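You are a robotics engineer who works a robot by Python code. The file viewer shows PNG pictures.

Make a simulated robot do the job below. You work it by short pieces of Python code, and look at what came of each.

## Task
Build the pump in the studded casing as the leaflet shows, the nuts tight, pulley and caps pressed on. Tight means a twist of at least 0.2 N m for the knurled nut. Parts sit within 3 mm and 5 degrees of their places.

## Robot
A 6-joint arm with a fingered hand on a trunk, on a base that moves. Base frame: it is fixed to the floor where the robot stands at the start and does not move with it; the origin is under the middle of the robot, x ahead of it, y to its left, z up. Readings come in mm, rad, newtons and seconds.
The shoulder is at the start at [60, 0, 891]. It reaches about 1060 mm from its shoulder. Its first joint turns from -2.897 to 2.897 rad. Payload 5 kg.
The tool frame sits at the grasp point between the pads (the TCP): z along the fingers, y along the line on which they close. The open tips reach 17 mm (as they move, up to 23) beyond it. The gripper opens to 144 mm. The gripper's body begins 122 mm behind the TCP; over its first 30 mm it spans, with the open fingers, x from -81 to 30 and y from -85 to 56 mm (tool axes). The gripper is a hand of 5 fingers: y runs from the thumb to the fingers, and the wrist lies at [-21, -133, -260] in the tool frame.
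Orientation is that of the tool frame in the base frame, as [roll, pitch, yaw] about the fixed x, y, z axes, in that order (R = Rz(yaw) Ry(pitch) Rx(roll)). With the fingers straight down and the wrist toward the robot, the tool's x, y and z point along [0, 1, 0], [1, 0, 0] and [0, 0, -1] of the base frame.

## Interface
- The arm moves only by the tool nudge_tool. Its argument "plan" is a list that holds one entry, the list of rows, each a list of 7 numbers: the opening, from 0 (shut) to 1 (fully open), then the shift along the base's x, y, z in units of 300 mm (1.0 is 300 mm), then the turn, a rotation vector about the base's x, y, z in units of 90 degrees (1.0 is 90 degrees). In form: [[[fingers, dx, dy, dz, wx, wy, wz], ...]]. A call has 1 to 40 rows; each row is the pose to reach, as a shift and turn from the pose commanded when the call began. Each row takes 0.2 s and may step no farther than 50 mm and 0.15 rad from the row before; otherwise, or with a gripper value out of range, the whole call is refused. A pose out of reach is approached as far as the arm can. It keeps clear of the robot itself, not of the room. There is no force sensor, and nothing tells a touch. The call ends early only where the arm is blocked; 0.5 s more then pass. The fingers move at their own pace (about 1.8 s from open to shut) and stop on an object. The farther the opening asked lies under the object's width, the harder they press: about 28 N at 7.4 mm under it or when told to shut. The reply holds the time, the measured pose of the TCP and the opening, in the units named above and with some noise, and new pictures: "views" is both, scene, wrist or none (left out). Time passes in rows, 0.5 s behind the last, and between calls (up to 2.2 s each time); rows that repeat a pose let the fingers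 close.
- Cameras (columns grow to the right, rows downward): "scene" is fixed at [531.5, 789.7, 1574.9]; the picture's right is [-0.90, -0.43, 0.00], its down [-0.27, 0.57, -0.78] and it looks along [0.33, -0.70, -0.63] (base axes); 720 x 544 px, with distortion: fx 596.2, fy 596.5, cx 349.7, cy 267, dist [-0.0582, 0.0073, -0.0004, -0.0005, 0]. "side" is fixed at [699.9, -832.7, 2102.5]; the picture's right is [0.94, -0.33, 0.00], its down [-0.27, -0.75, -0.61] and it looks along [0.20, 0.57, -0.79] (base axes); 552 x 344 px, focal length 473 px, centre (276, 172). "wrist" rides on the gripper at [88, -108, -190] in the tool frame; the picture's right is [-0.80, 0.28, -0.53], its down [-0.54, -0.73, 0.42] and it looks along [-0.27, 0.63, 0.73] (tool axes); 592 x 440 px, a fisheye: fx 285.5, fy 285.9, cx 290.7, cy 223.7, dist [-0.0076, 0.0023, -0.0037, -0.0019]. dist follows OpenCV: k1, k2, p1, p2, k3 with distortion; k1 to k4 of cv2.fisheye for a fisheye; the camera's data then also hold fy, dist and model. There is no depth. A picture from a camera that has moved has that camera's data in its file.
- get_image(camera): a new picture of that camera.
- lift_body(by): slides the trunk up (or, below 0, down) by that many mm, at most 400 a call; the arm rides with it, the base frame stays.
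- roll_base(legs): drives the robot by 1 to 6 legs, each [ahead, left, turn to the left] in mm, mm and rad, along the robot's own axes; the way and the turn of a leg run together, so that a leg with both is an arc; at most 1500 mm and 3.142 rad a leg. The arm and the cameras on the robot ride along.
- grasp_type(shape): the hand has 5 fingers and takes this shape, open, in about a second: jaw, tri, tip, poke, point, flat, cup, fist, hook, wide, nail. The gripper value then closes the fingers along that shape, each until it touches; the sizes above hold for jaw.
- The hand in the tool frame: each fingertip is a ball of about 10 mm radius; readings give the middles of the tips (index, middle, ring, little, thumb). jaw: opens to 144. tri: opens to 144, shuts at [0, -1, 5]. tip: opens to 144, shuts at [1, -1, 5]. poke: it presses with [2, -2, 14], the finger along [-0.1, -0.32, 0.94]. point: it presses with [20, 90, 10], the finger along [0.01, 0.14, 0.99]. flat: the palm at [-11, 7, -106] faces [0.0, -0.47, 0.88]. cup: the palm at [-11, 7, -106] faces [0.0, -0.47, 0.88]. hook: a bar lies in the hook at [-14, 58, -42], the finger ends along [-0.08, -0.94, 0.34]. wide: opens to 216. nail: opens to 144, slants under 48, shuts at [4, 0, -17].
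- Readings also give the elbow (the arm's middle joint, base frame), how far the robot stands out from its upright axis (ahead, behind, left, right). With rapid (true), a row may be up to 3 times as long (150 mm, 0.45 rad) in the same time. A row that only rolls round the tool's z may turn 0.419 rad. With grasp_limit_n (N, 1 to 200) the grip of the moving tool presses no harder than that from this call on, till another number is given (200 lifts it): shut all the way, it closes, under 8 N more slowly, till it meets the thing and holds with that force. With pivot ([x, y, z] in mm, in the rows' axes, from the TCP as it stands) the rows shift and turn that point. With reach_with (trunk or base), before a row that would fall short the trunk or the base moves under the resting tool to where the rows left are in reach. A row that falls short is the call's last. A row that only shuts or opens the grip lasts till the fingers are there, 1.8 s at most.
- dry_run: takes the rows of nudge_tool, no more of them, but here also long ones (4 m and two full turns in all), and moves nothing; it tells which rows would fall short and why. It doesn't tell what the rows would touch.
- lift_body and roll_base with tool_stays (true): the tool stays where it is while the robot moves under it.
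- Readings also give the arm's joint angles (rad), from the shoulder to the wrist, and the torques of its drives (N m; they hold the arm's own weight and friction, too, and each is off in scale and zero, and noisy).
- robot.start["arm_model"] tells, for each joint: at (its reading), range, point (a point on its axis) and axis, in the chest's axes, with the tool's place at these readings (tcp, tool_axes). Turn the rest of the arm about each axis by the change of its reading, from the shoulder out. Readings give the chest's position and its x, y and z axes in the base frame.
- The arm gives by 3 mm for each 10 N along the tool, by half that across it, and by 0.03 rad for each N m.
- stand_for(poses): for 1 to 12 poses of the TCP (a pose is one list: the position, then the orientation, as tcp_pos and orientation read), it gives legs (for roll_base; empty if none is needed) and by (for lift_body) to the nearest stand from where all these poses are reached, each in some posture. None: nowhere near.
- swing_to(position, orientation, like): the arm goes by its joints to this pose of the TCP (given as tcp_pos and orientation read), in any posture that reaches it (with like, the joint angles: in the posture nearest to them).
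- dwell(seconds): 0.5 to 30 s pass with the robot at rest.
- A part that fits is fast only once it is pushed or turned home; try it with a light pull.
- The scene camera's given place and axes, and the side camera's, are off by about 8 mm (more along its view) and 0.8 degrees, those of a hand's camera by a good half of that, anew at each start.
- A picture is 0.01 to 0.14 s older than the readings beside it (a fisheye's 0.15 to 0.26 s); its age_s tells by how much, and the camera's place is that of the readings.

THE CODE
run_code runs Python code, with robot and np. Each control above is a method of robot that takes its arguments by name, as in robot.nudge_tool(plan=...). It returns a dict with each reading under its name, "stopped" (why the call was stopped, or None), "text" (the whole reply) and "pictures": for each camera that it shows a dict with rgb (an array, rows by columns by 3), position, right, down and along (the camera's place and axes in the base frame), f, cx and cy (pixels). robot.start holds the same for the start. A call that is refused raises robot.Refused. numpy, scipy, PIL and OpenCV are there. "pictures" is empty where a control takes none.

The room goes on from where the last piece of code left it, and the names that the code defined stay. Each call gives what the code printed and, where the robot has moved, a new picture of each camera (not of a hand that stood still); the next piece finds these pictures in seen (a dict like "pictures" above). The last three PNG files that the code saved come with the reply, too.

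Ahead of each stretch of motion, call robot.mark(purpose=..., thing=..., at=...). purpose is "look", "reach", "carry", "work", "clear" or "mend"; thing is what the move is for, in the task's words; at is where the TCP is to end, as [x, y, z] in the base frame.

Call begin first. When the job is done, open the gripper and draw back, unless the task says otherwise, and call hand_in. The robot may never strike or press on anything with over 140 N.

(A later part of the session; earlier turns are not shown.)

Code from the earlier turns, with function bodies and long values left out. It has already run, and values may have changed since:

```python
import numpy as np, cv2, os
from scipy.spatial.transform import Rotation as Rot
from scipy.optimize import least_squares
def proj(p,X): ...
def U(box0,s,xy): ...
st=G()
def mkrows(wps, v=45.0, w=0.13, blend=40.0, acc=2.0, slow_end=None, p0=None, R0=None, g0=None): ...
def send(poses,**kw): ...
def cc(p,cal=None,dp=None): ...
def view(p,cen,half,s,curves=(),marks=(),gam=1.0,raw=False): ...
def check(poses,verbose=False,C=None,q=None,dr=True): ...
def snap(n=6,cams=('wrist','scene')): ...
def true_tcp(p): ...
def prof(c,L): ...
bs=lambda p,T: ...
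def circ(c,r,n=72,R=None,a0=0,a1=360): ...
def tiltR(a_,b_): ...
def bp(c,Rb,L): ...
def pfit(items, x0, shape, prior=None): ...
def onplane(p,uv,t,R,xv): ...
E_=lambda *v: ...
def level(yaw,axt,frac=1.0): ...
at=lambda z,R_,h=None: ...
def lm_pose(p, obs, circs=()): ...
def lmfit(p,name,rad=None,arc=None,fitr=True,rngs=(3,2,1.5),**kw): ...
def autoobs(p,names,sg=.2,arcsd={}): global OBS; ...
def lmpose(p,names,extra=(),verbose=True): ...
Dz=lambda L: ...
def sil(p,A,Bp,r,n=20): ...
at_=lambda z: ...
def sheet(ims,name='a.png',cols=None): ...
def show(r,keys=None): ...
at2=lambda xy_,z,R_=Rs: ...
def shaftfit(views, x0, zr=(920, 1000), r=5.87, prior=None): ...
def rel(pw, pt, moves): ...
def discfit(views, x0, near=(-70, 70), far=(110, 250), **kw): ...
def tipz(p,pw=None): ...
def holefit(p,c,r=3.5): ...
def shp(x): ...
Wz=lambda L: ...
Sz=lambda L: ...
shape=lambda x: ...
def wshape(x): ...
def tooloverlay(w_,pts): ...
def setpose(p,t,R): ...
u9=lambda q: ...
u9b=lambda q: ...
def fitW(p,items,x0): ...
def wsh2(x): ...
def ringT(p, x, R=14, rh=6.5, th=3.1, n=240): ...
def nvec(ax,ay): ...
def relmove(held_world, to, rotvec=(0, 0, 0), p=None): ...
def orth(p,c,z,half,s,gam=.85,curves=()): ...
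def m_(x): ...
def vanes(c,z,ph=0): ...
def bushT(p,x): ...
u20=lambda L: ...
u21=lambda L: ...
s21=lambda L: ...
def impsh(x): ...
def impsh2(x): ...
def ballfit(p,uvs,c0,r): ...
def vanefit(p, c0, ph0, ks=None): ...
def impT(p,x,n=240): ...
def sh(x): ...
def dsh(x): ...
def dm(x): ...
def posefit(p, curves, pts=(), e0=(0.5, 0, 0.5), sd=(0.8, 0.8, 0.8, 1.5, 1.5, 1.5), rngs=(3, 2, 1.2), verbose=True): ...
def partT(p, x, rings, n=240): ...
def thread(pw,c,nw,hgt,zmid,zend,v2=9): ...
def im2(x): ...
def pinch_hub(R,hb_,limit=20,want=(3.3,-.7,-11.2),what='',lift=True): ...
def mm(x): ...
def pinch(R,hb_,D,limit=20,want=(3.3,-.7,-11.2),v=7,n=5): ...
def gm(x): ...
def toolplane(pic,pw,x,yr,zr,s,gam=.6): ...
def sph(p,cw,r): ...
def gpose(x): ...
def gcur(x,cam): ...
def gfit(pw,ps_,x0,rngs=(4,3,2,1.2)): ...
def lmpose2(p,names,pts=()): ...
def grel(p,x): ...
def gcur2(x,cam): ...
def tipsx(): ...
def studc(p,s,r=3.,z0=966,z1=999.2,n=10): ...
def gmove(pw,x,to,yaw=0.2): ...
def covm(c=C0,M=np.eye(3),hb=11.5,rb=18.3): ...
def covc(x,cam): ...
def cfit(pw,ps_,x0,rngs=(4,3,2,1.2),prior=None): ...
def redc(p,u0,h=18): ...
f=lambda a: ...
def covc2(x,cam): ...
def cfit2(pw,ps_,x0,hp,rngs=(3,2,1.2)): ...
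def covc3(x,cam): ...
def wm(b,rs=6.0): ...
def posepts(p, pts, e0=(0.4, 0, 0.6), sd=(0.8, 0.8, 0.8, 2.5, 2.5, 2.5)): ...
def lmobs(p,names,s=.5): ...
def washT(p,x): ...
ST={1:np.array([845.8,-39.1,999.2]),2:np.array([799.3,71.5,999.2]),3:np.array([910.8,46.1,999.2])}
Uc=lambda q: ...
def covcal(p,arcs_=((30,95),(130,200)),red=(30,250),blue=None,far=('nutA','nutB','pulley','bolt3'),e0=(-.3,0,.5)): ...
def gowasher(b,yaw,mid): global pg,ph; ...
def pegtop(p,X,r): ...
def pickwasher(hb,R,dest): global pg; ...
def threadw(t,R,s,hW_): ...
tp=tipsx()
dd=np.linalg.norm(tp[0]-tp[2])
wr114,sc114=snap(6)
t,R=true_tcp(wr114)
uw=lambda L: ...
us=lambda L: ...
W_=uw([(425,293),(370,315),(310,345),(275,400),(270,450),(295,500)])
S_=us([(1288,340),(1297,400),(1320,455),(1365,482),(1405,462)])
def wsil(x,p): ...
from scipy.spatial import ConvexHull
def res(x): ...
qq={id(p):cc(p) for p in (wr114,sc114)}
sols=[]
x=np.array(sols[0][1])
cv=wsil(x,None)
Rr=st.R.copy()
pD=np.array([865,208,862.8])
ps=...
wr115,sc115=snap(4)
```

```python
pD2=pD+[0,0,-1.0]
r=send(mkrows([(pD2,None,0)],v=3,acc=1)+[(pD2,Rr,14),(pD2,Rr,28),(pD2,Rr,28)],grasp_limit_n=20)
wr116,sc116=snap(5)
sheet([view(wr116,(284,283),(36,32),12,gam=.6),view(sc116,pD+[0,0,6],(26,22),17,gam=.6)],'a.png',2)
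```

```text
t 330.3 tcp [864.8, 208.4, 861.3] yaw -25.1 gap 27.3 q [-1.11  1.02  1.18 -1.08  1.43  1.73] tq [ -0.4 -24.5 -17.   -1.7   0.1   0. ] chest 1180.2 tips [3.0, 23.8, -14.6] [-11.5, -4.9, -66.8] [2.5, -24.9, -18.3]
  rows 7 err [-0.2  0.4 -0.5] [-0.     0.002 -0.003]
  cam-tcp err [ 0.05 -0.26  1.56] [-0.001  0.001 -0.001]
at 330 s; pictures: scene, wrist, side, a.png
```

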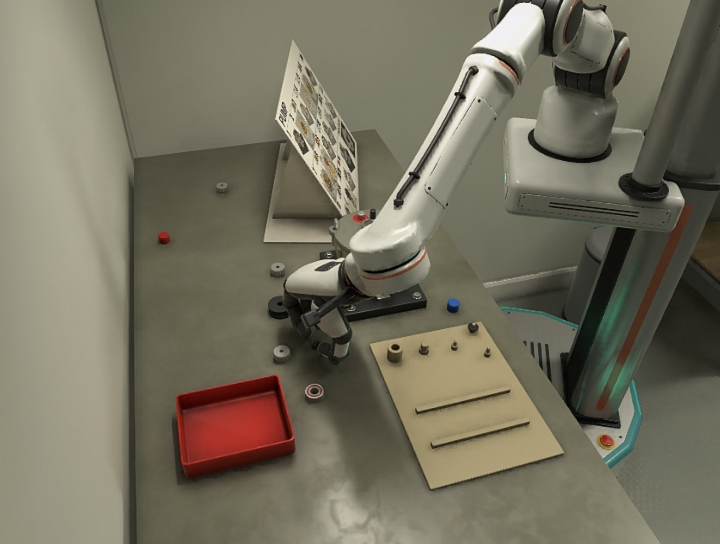

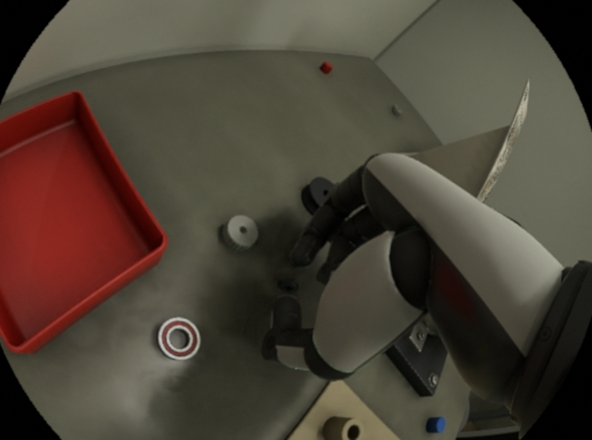

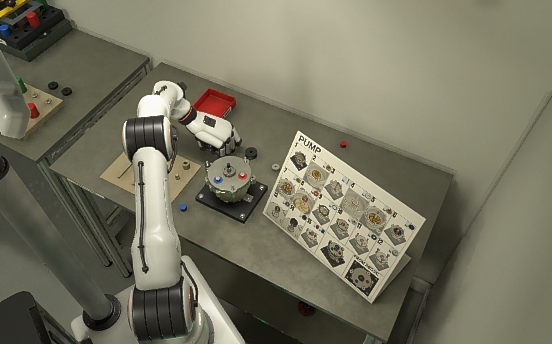

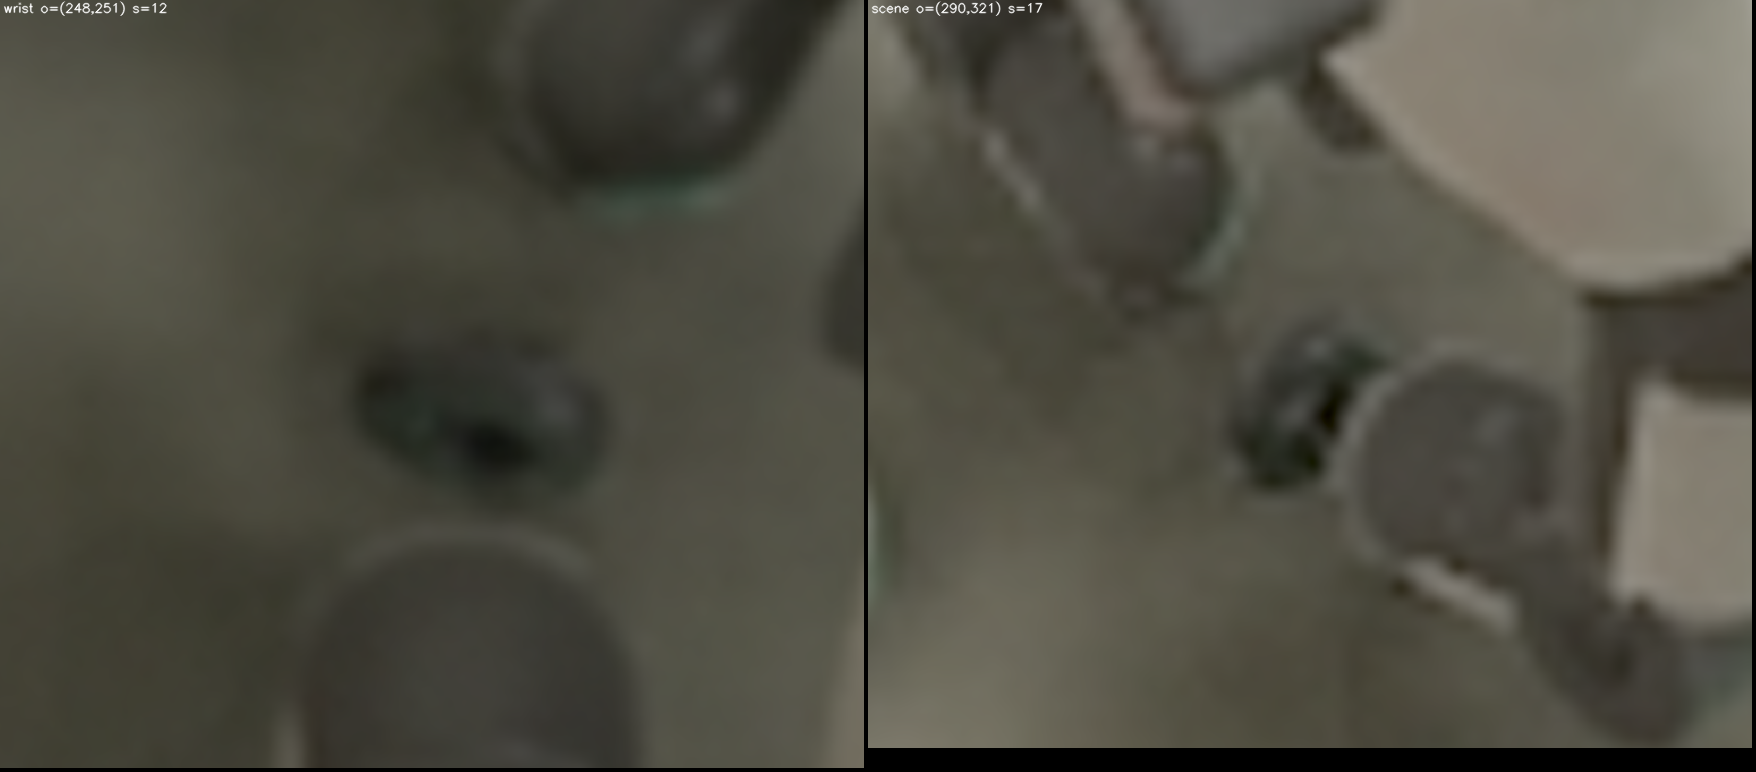

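```python
lmpose(wr116,['nutA','bear','bolt2','blue']); t,R=true_tcp(wr116)
uw=lambda L:[U((248,251),12,q) for q in L]; us=lambda L:[U((290,321),17,(q[0]-868,q[1])) for q in L]
W_=uw([(355,400),(385,355),(470,330),(560,355),(610,420),(580,490),(510,505),(410,475)]); S_=us([(1230,425),(1270,345),(1330,310),(1385,345),(1270,492),(1310,480)])
qq={id(p):cc(p) for p in (wr116,sc116)}
def res(x):
    r=[]
    for p,L in ((wr116,W_),(sc116,S_)):
        uv=proj(qq[id(p)],np.vstack(wsil(x,p))); E=ConvexHull(uv).equations
        r+=[(E[:,:2]@u+E[:,2]).max() for u in L]
    return np.array(r)
x0=np.array([4.5,-3,-7,90,0]); s=least_squares(lambda x:np.r_[res(x),(x-x0)/np.array([8,8,8,50,50])],x0); print(s.x.round(1),res(s.x).round(1),t+R@s.x[:3]); xw=s.x
print(R.T@np.array([0,0,1]),Rot.from_euler('xy',xw[3:5],degrees=True).as_matrix()[:,2])
cv=wsil(xw,None)
sheet([view(wr116,(284,283),(30,26),14,cv,gam=.5),view(sc116,pD+[0,0,6],(20,18),20,cv,gam=.5)],'a.png',2)
```

```text
dp [ 0.64 -0.33 -2.4   4.71 -1.39  2.  ] res [-0.4 -0.1  2.1  0.   0.1  0.1 -0.3 -0.1] true-cmd [ 0.69 -0.59 -0.84]
[ 2.7 -1.7 -7.3 96.6 18.4] [ 0.2 -0.6  0.   0.1 -0.4 -0.2  0.  -0.2 -0.1 -0.1  0.3  0.3  0.3 -0.2] [865.249 210.547 868.288]
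[ 0.004 -0.002 -1.   ] [-0.037 -0.993 -0.11 ]
at 330 s; pictures: a.png
```

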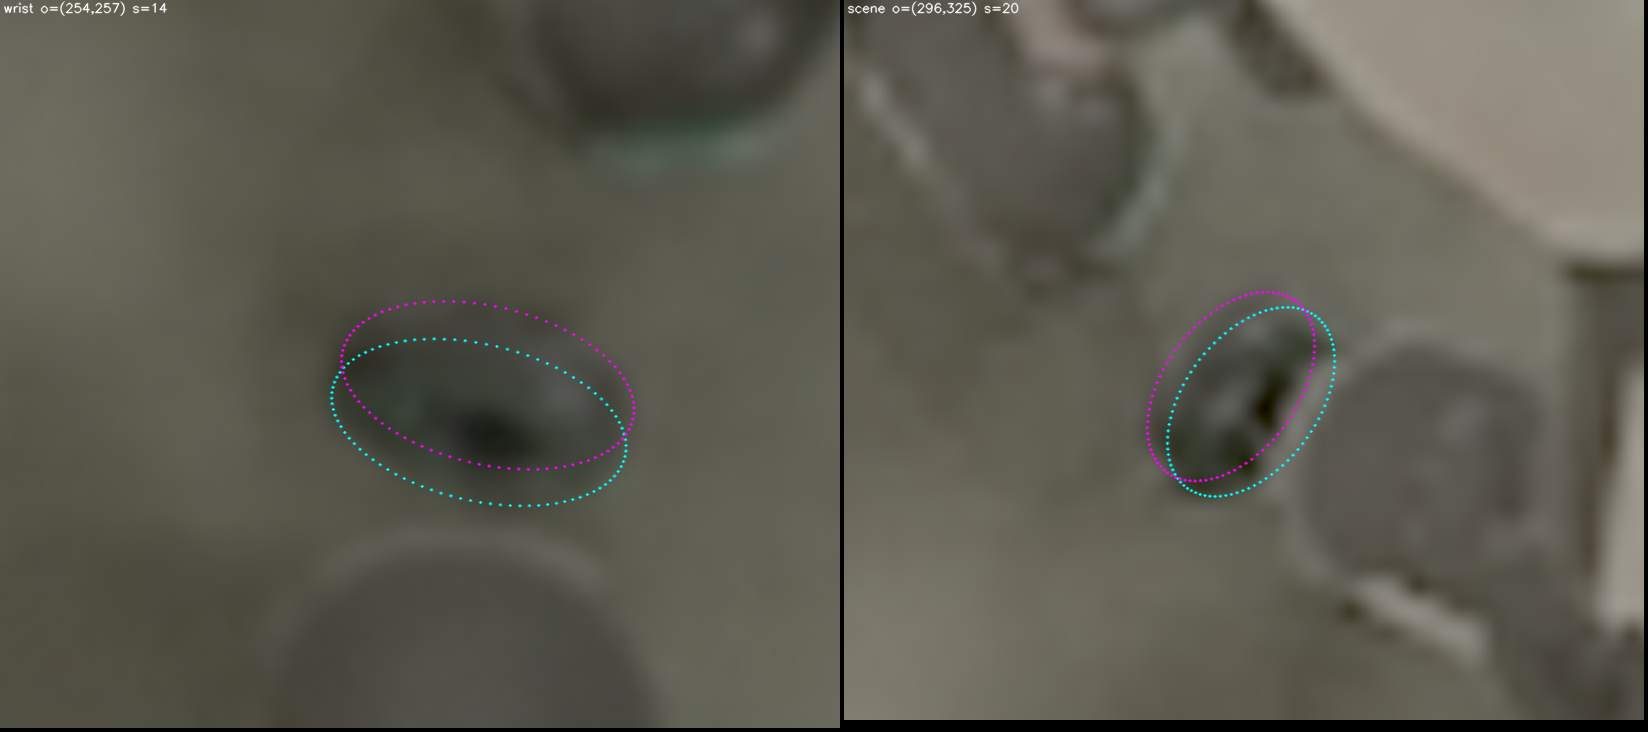

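```python
p1=st.p+st.R@np.array([0,-21,0])+[0,0,.5]
r=send(mkrows([(p1,None,None)],v=5,acc=1.5))
wr117,sc117=snap(6)
sheet([view(wr117,(284,283),(36,32),12,gam=.6),view(sc117,p1+[0,0,4],(26,22),17,gam=.6)],'a.png',2)
```

```text
t 331.7 tcp [847.2, 217.1, 861.4] yaw -25.1 gap 27.3 q [-1.14  1.03  1.15 -1.08  1.47  1.73] tq [  0.1 -24.3 -17.   -1.7   0.2   0. ] chest 1180.2 tips [3.0, 23.8, -14.6] [-11.5, -4.9, -66.8] [2.5, -24.9, -18.3]
  rows 6 err [ 1.2  0.2 -0.9] [-0.001  0.001 -0.003]
  cam-tcp err [0.59 1.29 1.11] [-0.     0.001  0.   ]
at 332 s; pictures: scene, wrist, side, a.png
```

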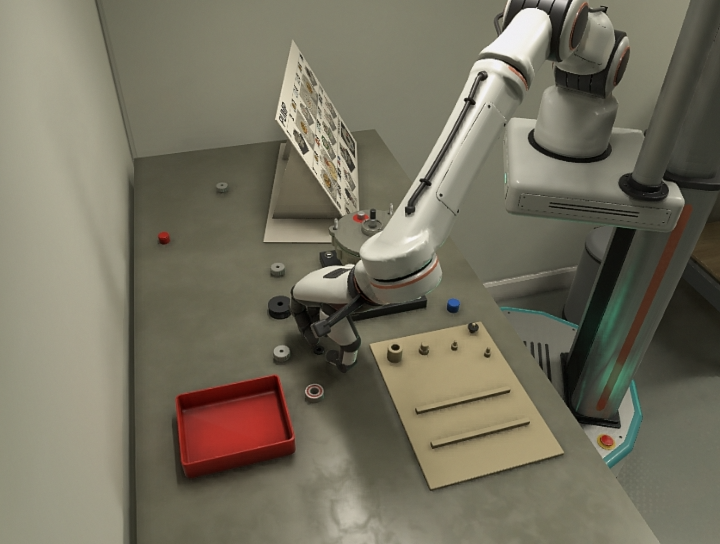

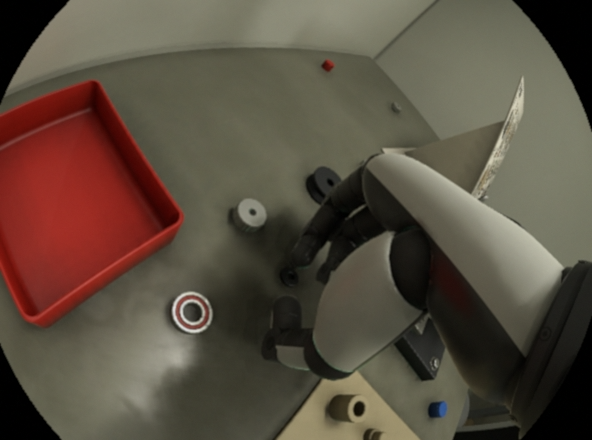

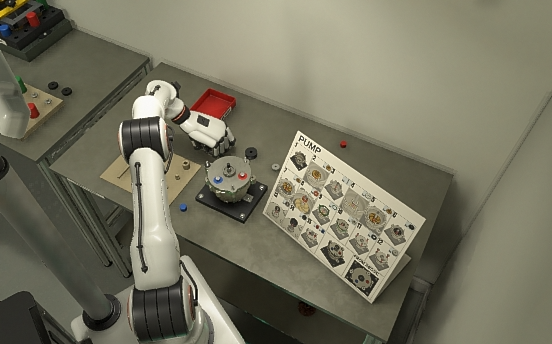

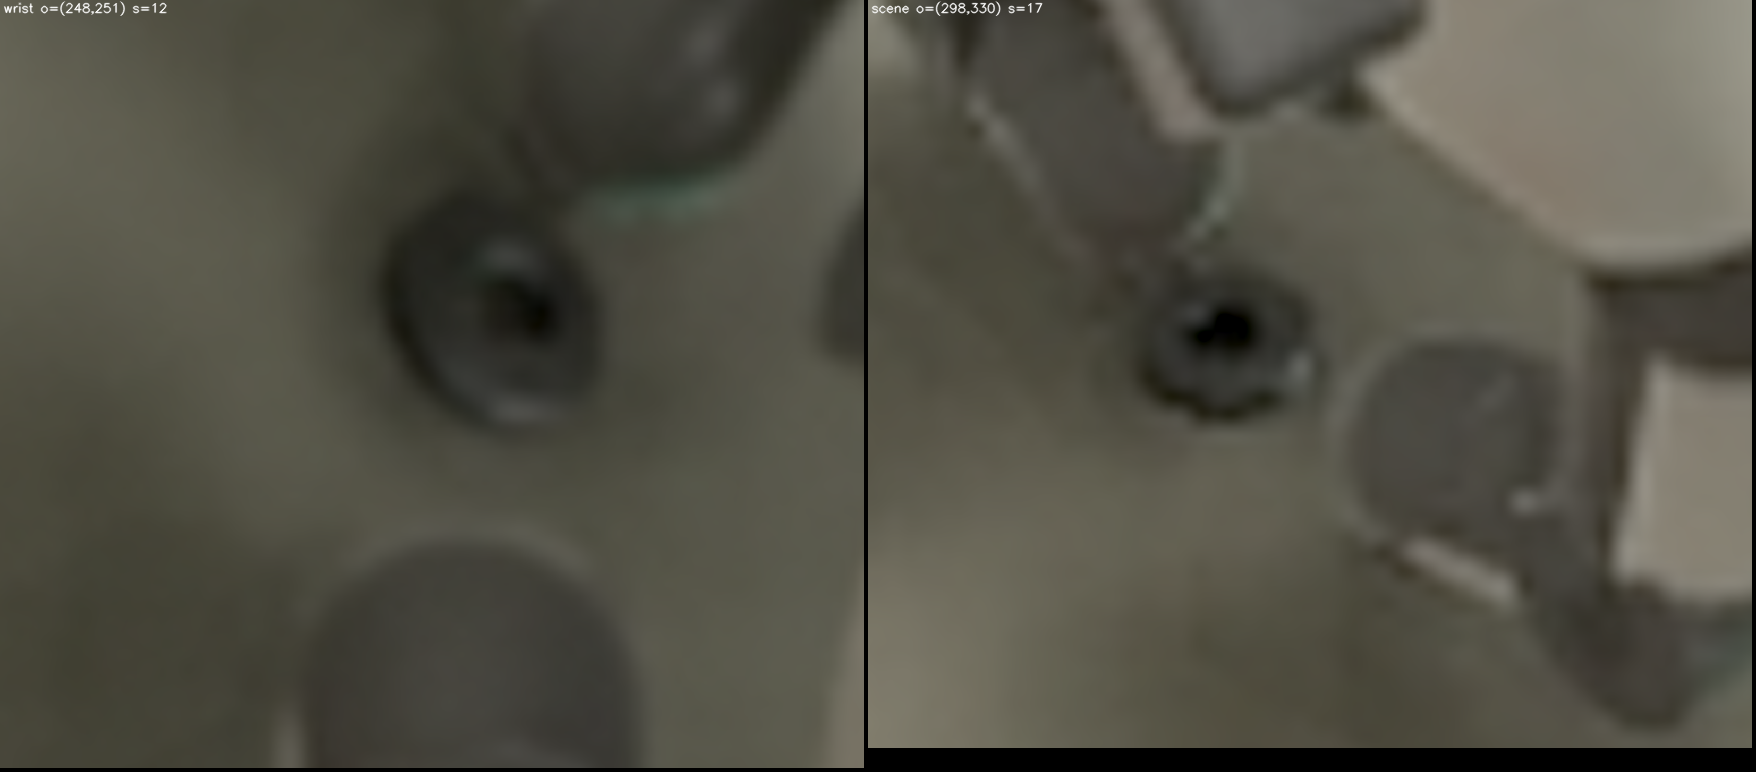

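```python
t,R=posepts(wr117,lmobs(wr117,['nutA','bear','blue'],.4),e0=(.7,0,.2))
uw=lambda L:[U((248,251),12,q) for q in L]; us=lambda L:[U((298,330),17,(q[0]-868,q[1])) for q in L]
W_=uw([(380,290),(400,228),(455,190),(570,240),(604,320),(590,400),(520,435),(440,402)]); S_=us([(1138,350),(1160,283),(1230,260),(1305,295),(1325,360),(1290,405),(1225,425),(1160,402)])
qq={id(p):cc(p) for p in (wr117,sc117)}
def sil(x): return [circ([x[0],x[1],z],x[2],90) for z in (x[3],x[3]+2.6)]
def res(x):
    r=[]
    for p,L in ((wr117,W_),(sc117,S_)):
        uv=proj(qq[id(p)],np.vstack(sil(x))); E=ConvexHull(uv).equations
        r+=[(E[:,:2]@u+E[:,2]).max() for u in L]
    return np.array(r)
s=least_squares(lambda x:np.r_[res(x),(x[3]-861)/1.],[856,215,8.8,861]); print(s.x.round(2),res(s.x).round(1)); xw=s.x
hb=R.T@(np.r_[xw[:2],861]-t); print(hb)
if abs(hb[0]-3)<8 and abs(hb[1]-9)<8:
    p2=st.p+R@np.r_[hb[0]-3.7,hb[1]+.7,0]; p3=p2+R@np.array([0,0,hb[2]+5.9+.3]); print(p2,p3)
    r=send(mkrows([(p2,None,26),(p3,None,25)],v=4,blend=2,acc=1)+[(p3,st.R,0)]*6,grasp_limit_n=8)
    tp=tipsx(); dd=np.linalg.norm(tp[0]-tp[2]); print(tp,dd)
    wr118,sc118=snap(5)
    sheet([view(wr118,(284,283),(26,22),17,gam=.5),view(sc118,p3+[0,0,10],(20,17),22,gam=.5)],'a.png',2)
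```

```text
dp [ 1.12 -1.99 -1.94  2.46 -0.86  0.81] res [[-0.1, 0.0], [0.3, -0.1], [-0.4, -0.1]] true-cmd [ 1.7  -0.71 -0.84]
[857.44 213.49   8.75 860.94] [-0.1  0.   0.2 -0.5 -0.3  0.5  0.2 -0.8  0.   0.3  0.2 -0.2  0.2  0.2  0.4  0.3]
[1.689 9.985 0.453]
[854.807 210.545 862.283] [854.803 210.558 855.629]
t 335.6 tcp [855.3, 211.1, 855.0] yaw -25.1 gap 5.8 q [-1.12  1.03  1.17 -1.08  1.44  1.74] tq [ -0.3 -24.2 -16.4  -1.6   0.2  -0. ] chest 1180.2 tips [4.2, 13.0, -15.2] [-11.7, -3.0, -82.3] [3.5, -18.0, -17.8]
  rows 12 err [ 0.5  0.5 -0.6] [-0.     0.002 -0.003]
[[  4.6  13.5 -15.4]
 [-12.4  -3.9 -83.4]
 [  3.2 -17.8 -17.4]] 31.395063306195134
  cam-tcp err [-0.55  1.38  0.89] [-0.001  0.003  0.   ]
at 336 s; pictures: scene, wrist, side, a.png
```

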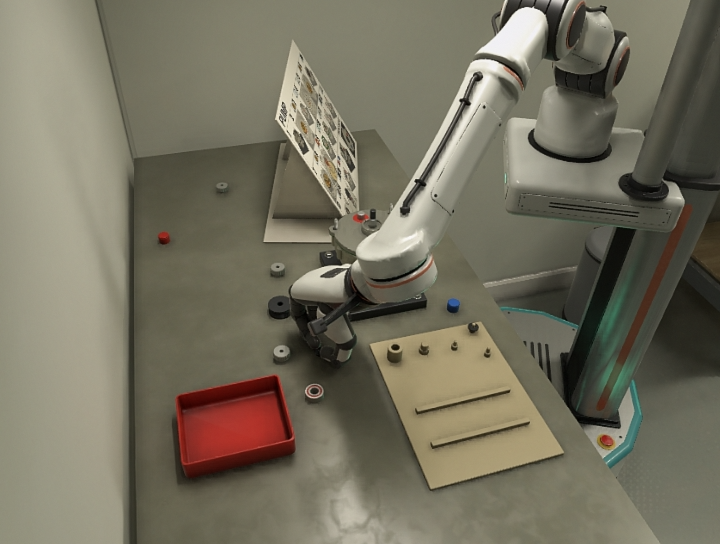

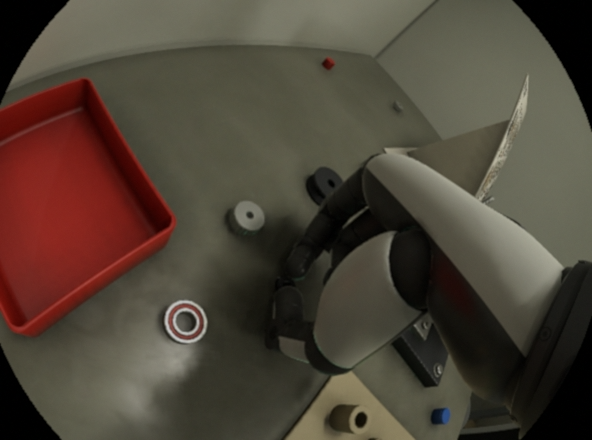

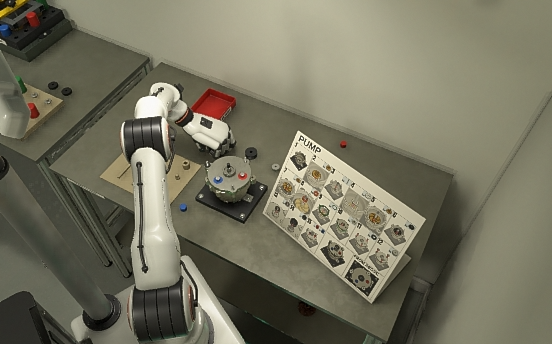

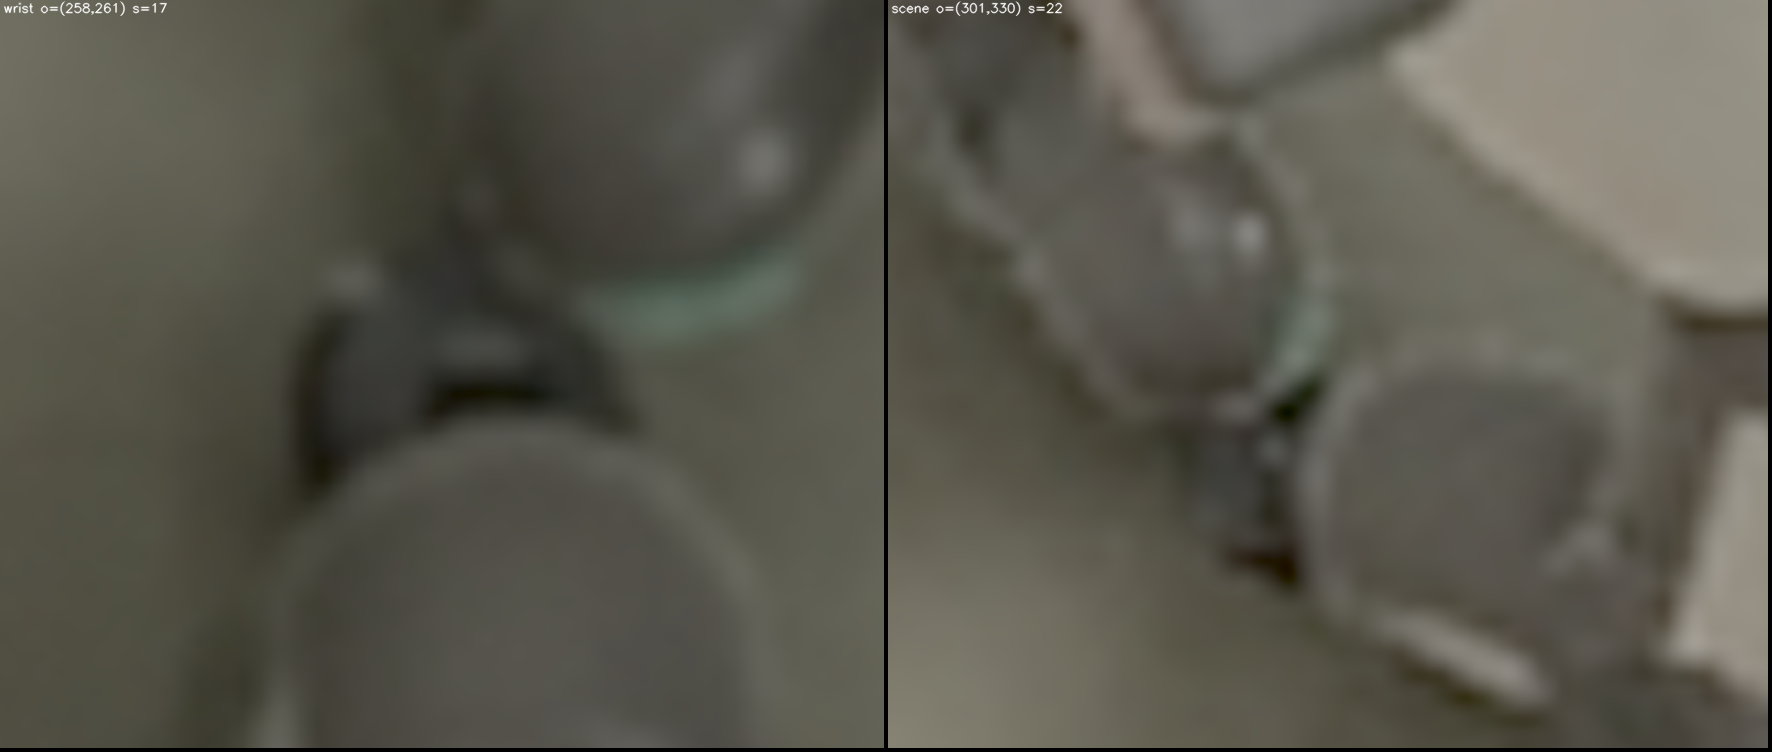

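```python
robot.mark(purpose="carry",thing="black washer",at=[908.,44.,977.])
Rr=st.R.copy(); pg=st.p.copy()
r=send([(pg,Rr,0)]+mkrows([(pg+[0,0,14],Rr,0)],v=2.8,acc=1.2),grasp_limit_n=10)
tp=tipsx(); print(tp,np.linalg.norm(tp[0]-tp[2]))
wr119,sc119=snap()
x=np.array([4,-1.5,-9.,0,0])
t,R=true_tcp(wr119)
sheet([view(wr119,t+R@x[:3],40,8,gam=.6),view(wr119,t+R@x[:3],40,8,washT(wr119,x),gam=.6),view(sc119,t+R@x[:3],30,10,gam=.7)])
```

```text
t 337.8 tcp [856.7, 210.5, 871.1] yaw -25.1 gap 6.0 q [-1.12  1.01  1.18 -1.08  1.46  1.72] tq [  0.2 -24.5 -16.2  -1.8   0.2   0. ] chest 1180.2 tips [5.2, 13.1, -15.0] [-12.1, -4.2, -84.7] [3.5, -18.0, -17.8]
  rows 8 err [ 1.9 -0.1  1.5] [-0.     0.002 -0.003]
[[  4.6  13.5 -15.4]
 [-12.   -3.  -84.4]
 [  3.2 -17.8 -17.4]] 31.395063306195134
  cam-tcp err [0.78 0.76 1.58] [-0.     0.003  0.   ]
at 338 s; pictures: scene, wrist, side, a.png
```

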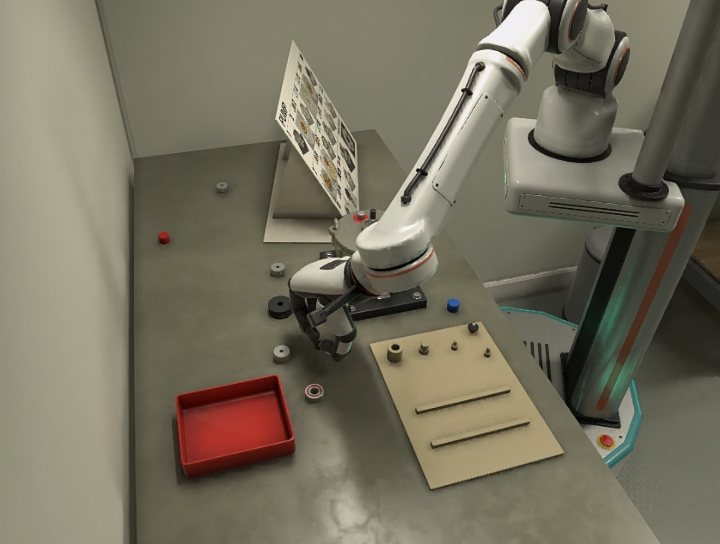

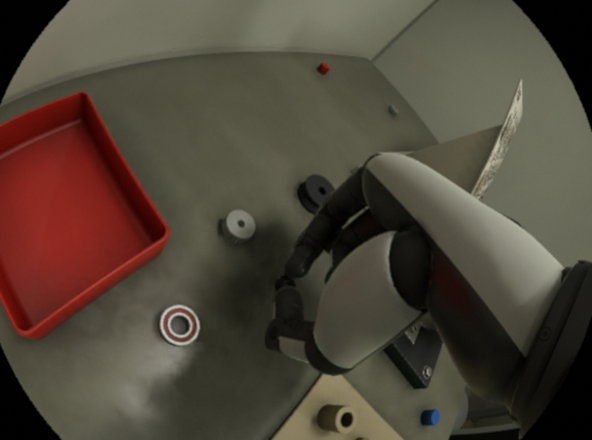

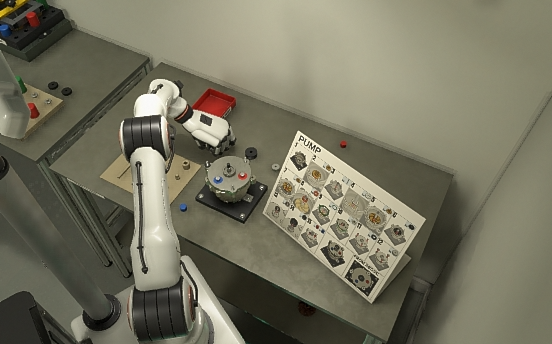

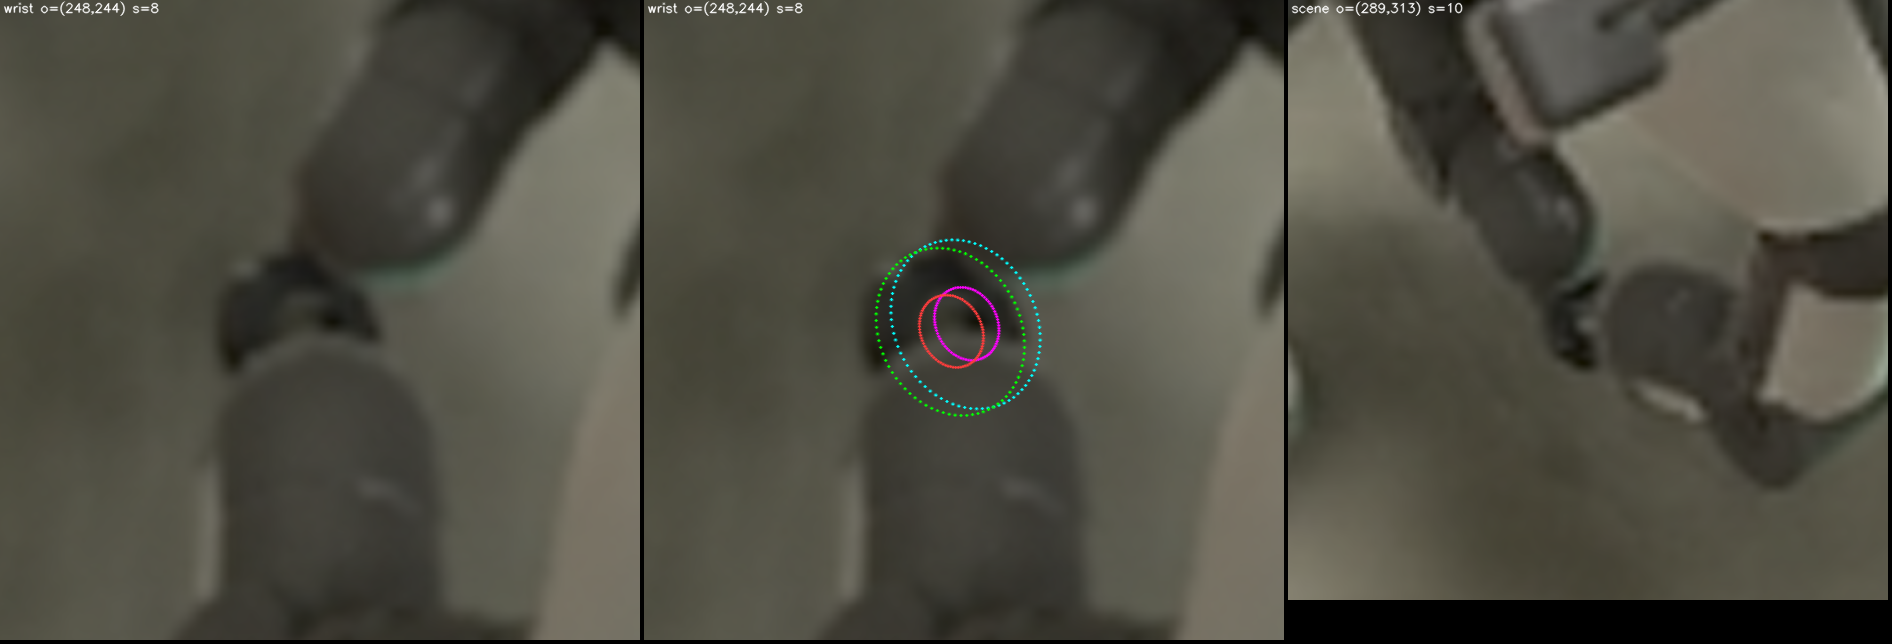

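```python
Rr=st.R.copy(); hW=np.array([5.0,-2.1,-9.0])
ph=ST[3]+[0,0,6.5]-Rr@hW-[1,0,.4]
print(ph)
ps=mkrows([(np.array([862,200,935.]),Rr,0),(np.array([905,130,1022.]),Rr,0),(ph+[0,0,18],Rr,0),(ph,Rr,0)],v=32,blend=[30,35,12],slow_end=(12,7),acc=2.5)
check(ps); print(np.array([p for p,_,_ in ps]).round(0).tolist())
r=send(ps+[ps[-1]],grasp_limit_n=10)
tp=tipsx(); print(tp,np.linalg.norm(tp[0]-tp[2]))
wr120,sc120=snap(8)
lmpose(wr120,['nutA','nutB','bolt3','bolt1'])
t,R=true_tcp(wr120); x=np.r_[hW,0,0]
sheet([view(wr120,t+R@x[:3],30,10,gam=.6),view(wr120,t+R@x[:3],30,10,washT(wr120,x)[:2]+studc(wr120,ST[3],z0=980)+[circ(ST[3],3,24)],gam=.6),view(sc120,t+R@x[:3],30,10,gam=.7)])
```

```text
[909.59   40.681 996.3  ]
n 15 min clear [215  53 222] max dq 0.11 min|q6| 1.28 q end [-0.96  0.43  0.    1.82 -1.1   1.28  1.73]
every row is in reach
[[855.0, 210.0, 875.0], [857.0, 207.0, 893.0], [861.0, 201.0, 921.0], [868.0, 190.0, 947.0], [879.0, 173.0, 969.0], [889.0, 155.0, 991.0], [899.0, 135.0, 1010.0], [906.0, 108.0, 1019.0], [908.0, 79.0, 1018.0], [909.0, 58.0, 1016.0], [909.0, 46.0, 1014.0], [910.0, 41.0, 1008.0], [910.0, 41.0, 1002.0], [910.0, 41.0, 998.0], [910.0, 41.0, 996.0]]
t 341.1 tcp [910.5, 41.0, 996.7] yaw -25.1 gap 6.0 q [-0.96  0.43  1.82 -1.1   1.29  1.72] tq [ -0.4 -17.6 -16.6  -1.6   0.1   0. ] chest 1179.7 tips [5.2, 13.1, -15.0] [-12.1, -4.2, -84.7] [3.5, -18.0, -17.8]
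  rows 16 err [0.9 0.3 0.4] [-0.     0.002 -0.003]
[[  5.5  13.3 -15.7]
 [-12.   -2.8 -84.7]
 [  3.2 -17.6 -17.7]] 31.04995974232495
  cam-tcp err [0.42 0.57 1.03] [-0.     0.002  0.001]
dp [-0.07 -0.62 -0.29 -1.04  0.44 -1.82] res [ 0.   0.  -0.1  0.1 -0.  -0.3  0.2  0.2] true-cmd [ 0.35 -0.04  0.74]
at 341 s; pictures: scene, wrist, side, a.png
```

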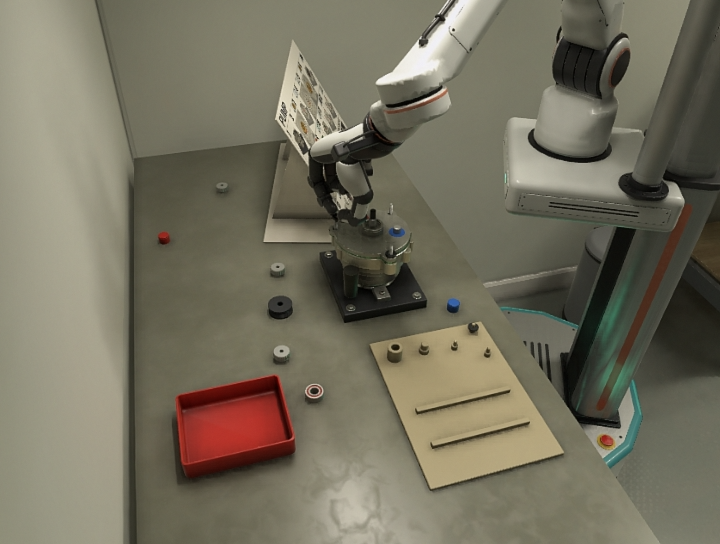

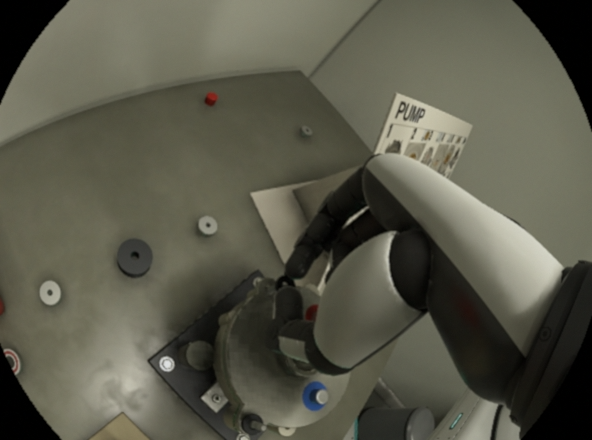

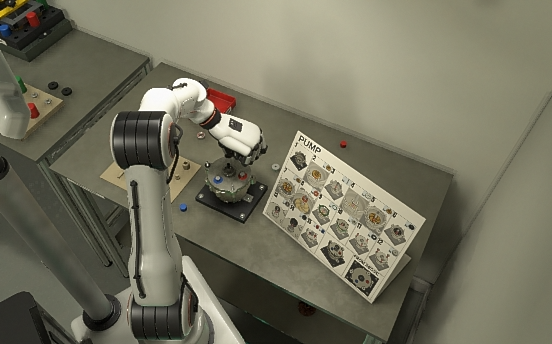

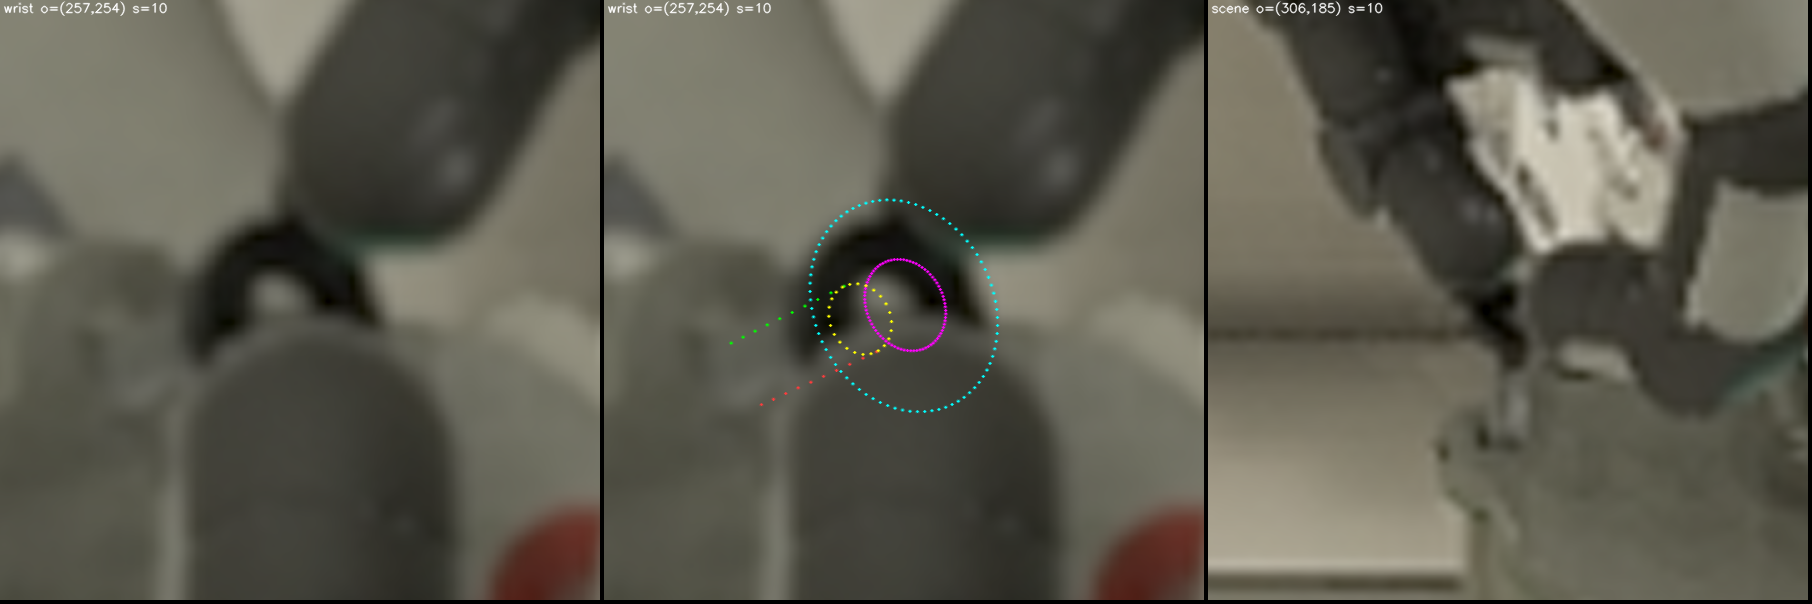

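```python
o=(257,254);s=10
def shp(x): return partT(wr120,x,[(0,8.75),(0,3.6),(2.6,8.75),(2.6,3.6)])
it=[(wr120,0,[U(o,s,a) for a in [(280,219),(362,276),(381,318)]]),
    (wr120,2,[U(o,s,a) for a in [(194,330),(198,292),(215,255),(197,355)]]),
    (wr120,1,[U(o,s,a) for a in [(250,305),(256,284)]]),
    (wr120,3,[U(o,s,a) for a in [(284,275),(302,286),(313,305)]])]
x1=pfit(it,[5,-2.1,-9,0,0],shp,prior=np.array([3,.7,.5,.3,.3]))
x2=pfit(it,[5,-2.1,-9,0,0],shp,prior=np.array([3,3,.2,.01,.01]))
t,R=true_tcp(wr120); print('stud in tool',R.T@(ST[3]-t))
sheet([view(wr120,t+R@x1[:3],20,14,shp(x1),gam=.5),view(wr120,t+R@x1[:3],20,14,shp(x2),gam=.5),view(wr120,t+R@x1[:3],20,14,gam=.5),
       view(sc120,t+R@x1[:3],16,17.5,shp(x1)+studc(sc120,ST[3],z0=980)+[circ(ST[3],3,24)],gam=.6),view(sc120,t+R@x1[:3],16,17.5,shp(x2),gam=.6),view(sc120,t+R@x1[:3],16,17.5,gam=.6)],cols=3)
```

```text
pfit [ 4.74 -2.69 -8.43 -0.06  0.04] res [-0.9 -1.2 -0.7 -0.5 -1.1 -1.3 -0.   0.9  0.8  0.6  0.4  0.1 -0.  -0.3  0.3 -0.1  0. ]
pfit [ 4.85 -3.1  -8.95 -0.    0.  ] res [-0.8 -1.2 -0.8 -0.5 -1.  -1.1 -0.1  1.   1.   0.7  0.5  0.1 -0.  -0.1  0.1 -0.   0. ]
stud in tool [ 5.306 -1.539 -2.173]
at 341 s; pictures: a.png
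```

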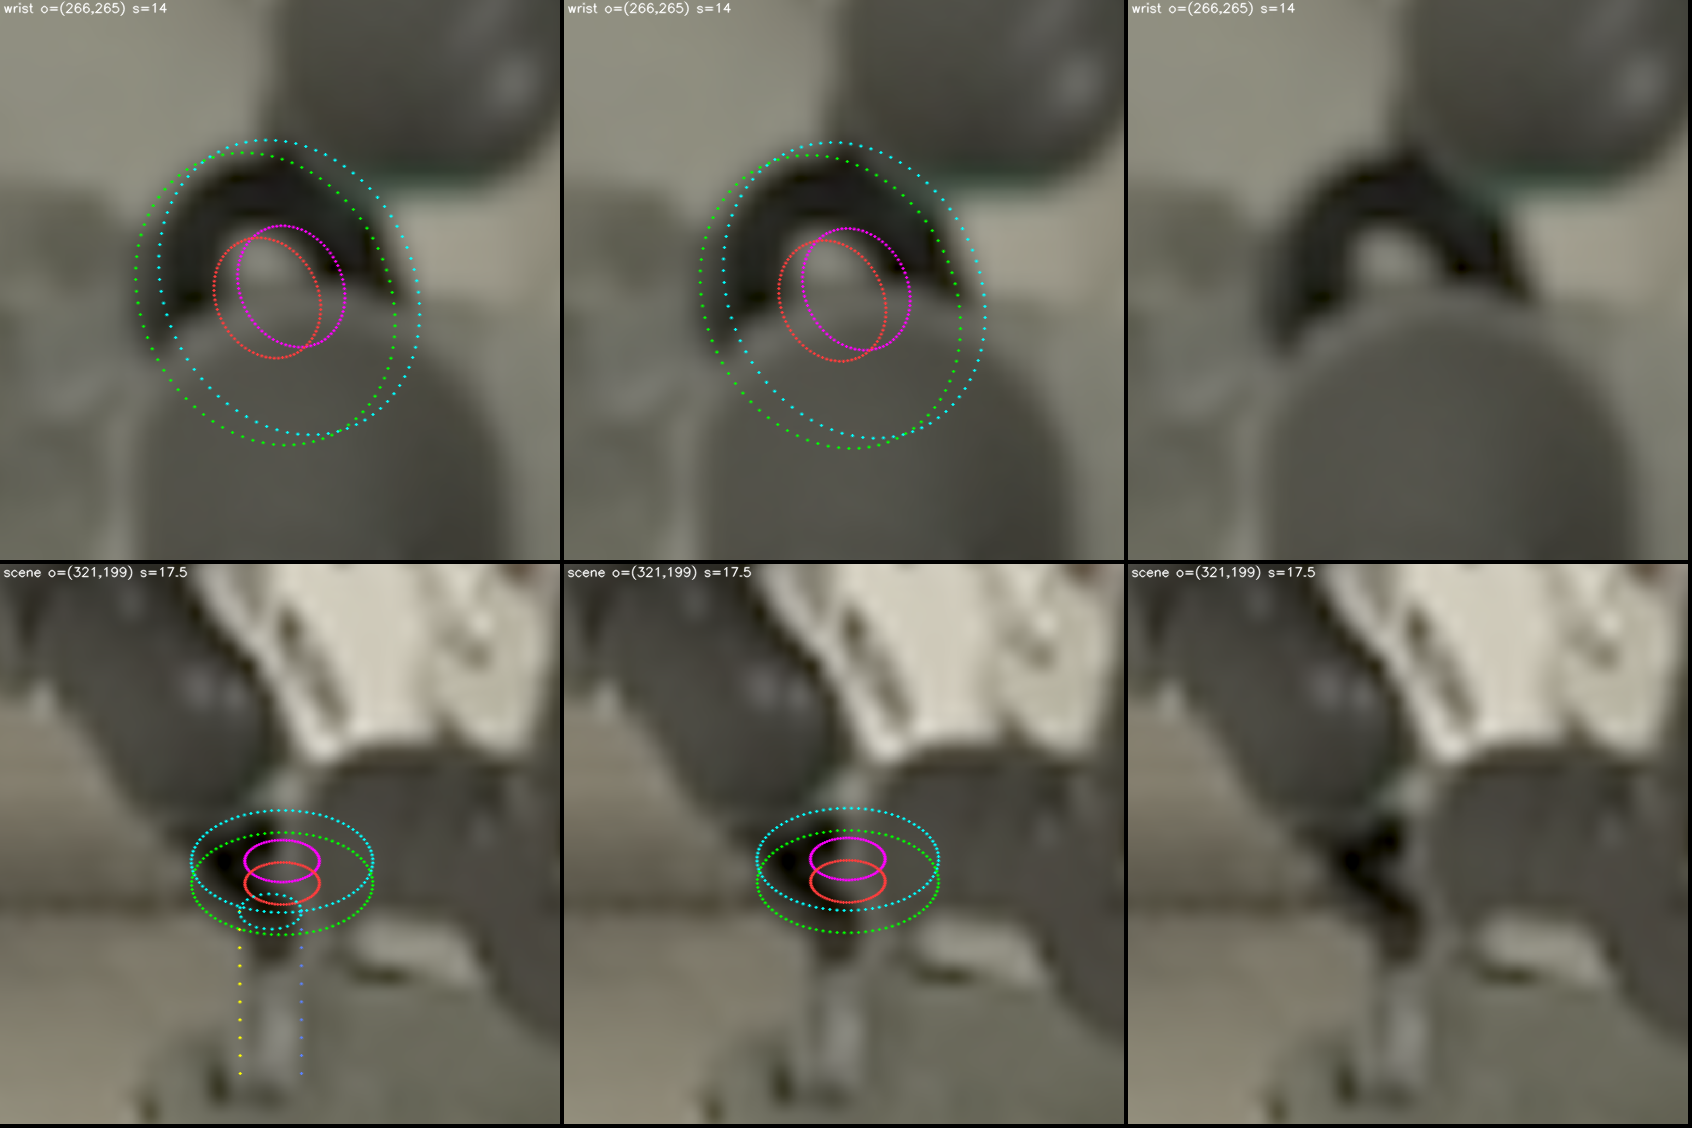

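```python
def threadd(t,R,s,hW_,thick=2.6,amp=(.35,.9),dz=.4,depth=4.2,limit=10):
    sT=R.T@(s-t); d=R@np.r_[(sT-hW_)[:2],0]; gap=sT[2]-(hW_[2]+thick); print(sT,d,'gap',gap)
    Rr=st.R.copy(); pA=st.p+d+[0,0,-max(0,gap-1.0)]
    ps=mkrows([(st.p+d+[0,0,-.5*max(0,gap-1)],Rr,0),(pA,Rr,0)],v=2.2,blend=.5,acc=1)
    n=int(round(depth/dz))
    for i in range(1,n+1):
        e=min(1,(n-i)/2)
        ps.append((pA+[0,0,-dz*i]+Rr@np.array([amp[0]*e*np.sin(i*2*np.pi/5+1.2),amp[1]*e*np.sin(i*2*np.pi/6),0]),Rr,0))
    r=send(ps,grasp_limit_n=limit)
    tp=tipsx(); dd=np.linalg.norm(tp[0]-tp[2]); print(tp,dd)
threadd(t,R,ST[3],np.array([4.8,-2.5,-8.7]),depth=4.8)
wr121,sc121=snap(6)
lmpose(wr121,['nutA','nutB','bolt3','bolt1'])
t,R=true_tcp(wr121); x=np.r_[4.8,-2.7,-8.5,0,0]; print('stud in tool',R.T@(ST[3]-t))
sheet([view(wr121,t+R@x[:3],24,12,gam=.55),view(wr121,t+R@x[:3],24,12,washT(wr121,x)[:2]+studc(wr121,ST[3],z0=980)+[circ(ST[3],3,24)],gam=.55),view(sc121,t+R@x[:3],20,14,gam=.6)])
```

```text
[ 5.306 -1.539 -2.173] [ 1.085  0.052 -0.003] gap 3.9270981467366894
t 344.9 tcp [910.7, 41.4, 988.7] yaw -25.1 gap 6.0 q [-0.96  0.44  1.82 -1.1   1.27  1.74] tq [ -2.2 -17.7 -16.   -1.2   0.3  -0.1] chest 1179.7 tips [4.2, 12.4, -15.1] [-12.1, -4.2, -84.7] [3.5, -18.0, -17.8]
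  rows 15 err [0.  0.7 0.1] [-0.     0.002 -0.003]
[[  4.1  12.8 -15.4]
 [-12.1  -2.8 -84.4]
 [  3.1 -17.6 -17.4]] 30.482125910113293
  cam-tcp err [-0.21  0.7   1.03] [-0.     0.003 -0.   ]
dp [ 1.46 -1.09 -1.03 -0.78 -0.15  1.15] res [ 0.   0.   0.1  0.2  0.1 -0.1 -0.9 -0.3] true-cmd [ 1.25 -0.39  0.01]
stud in tool [  4.72   -3.472 -10.626]
at 345 s; pictures: scene, wrist, side, a.png
```

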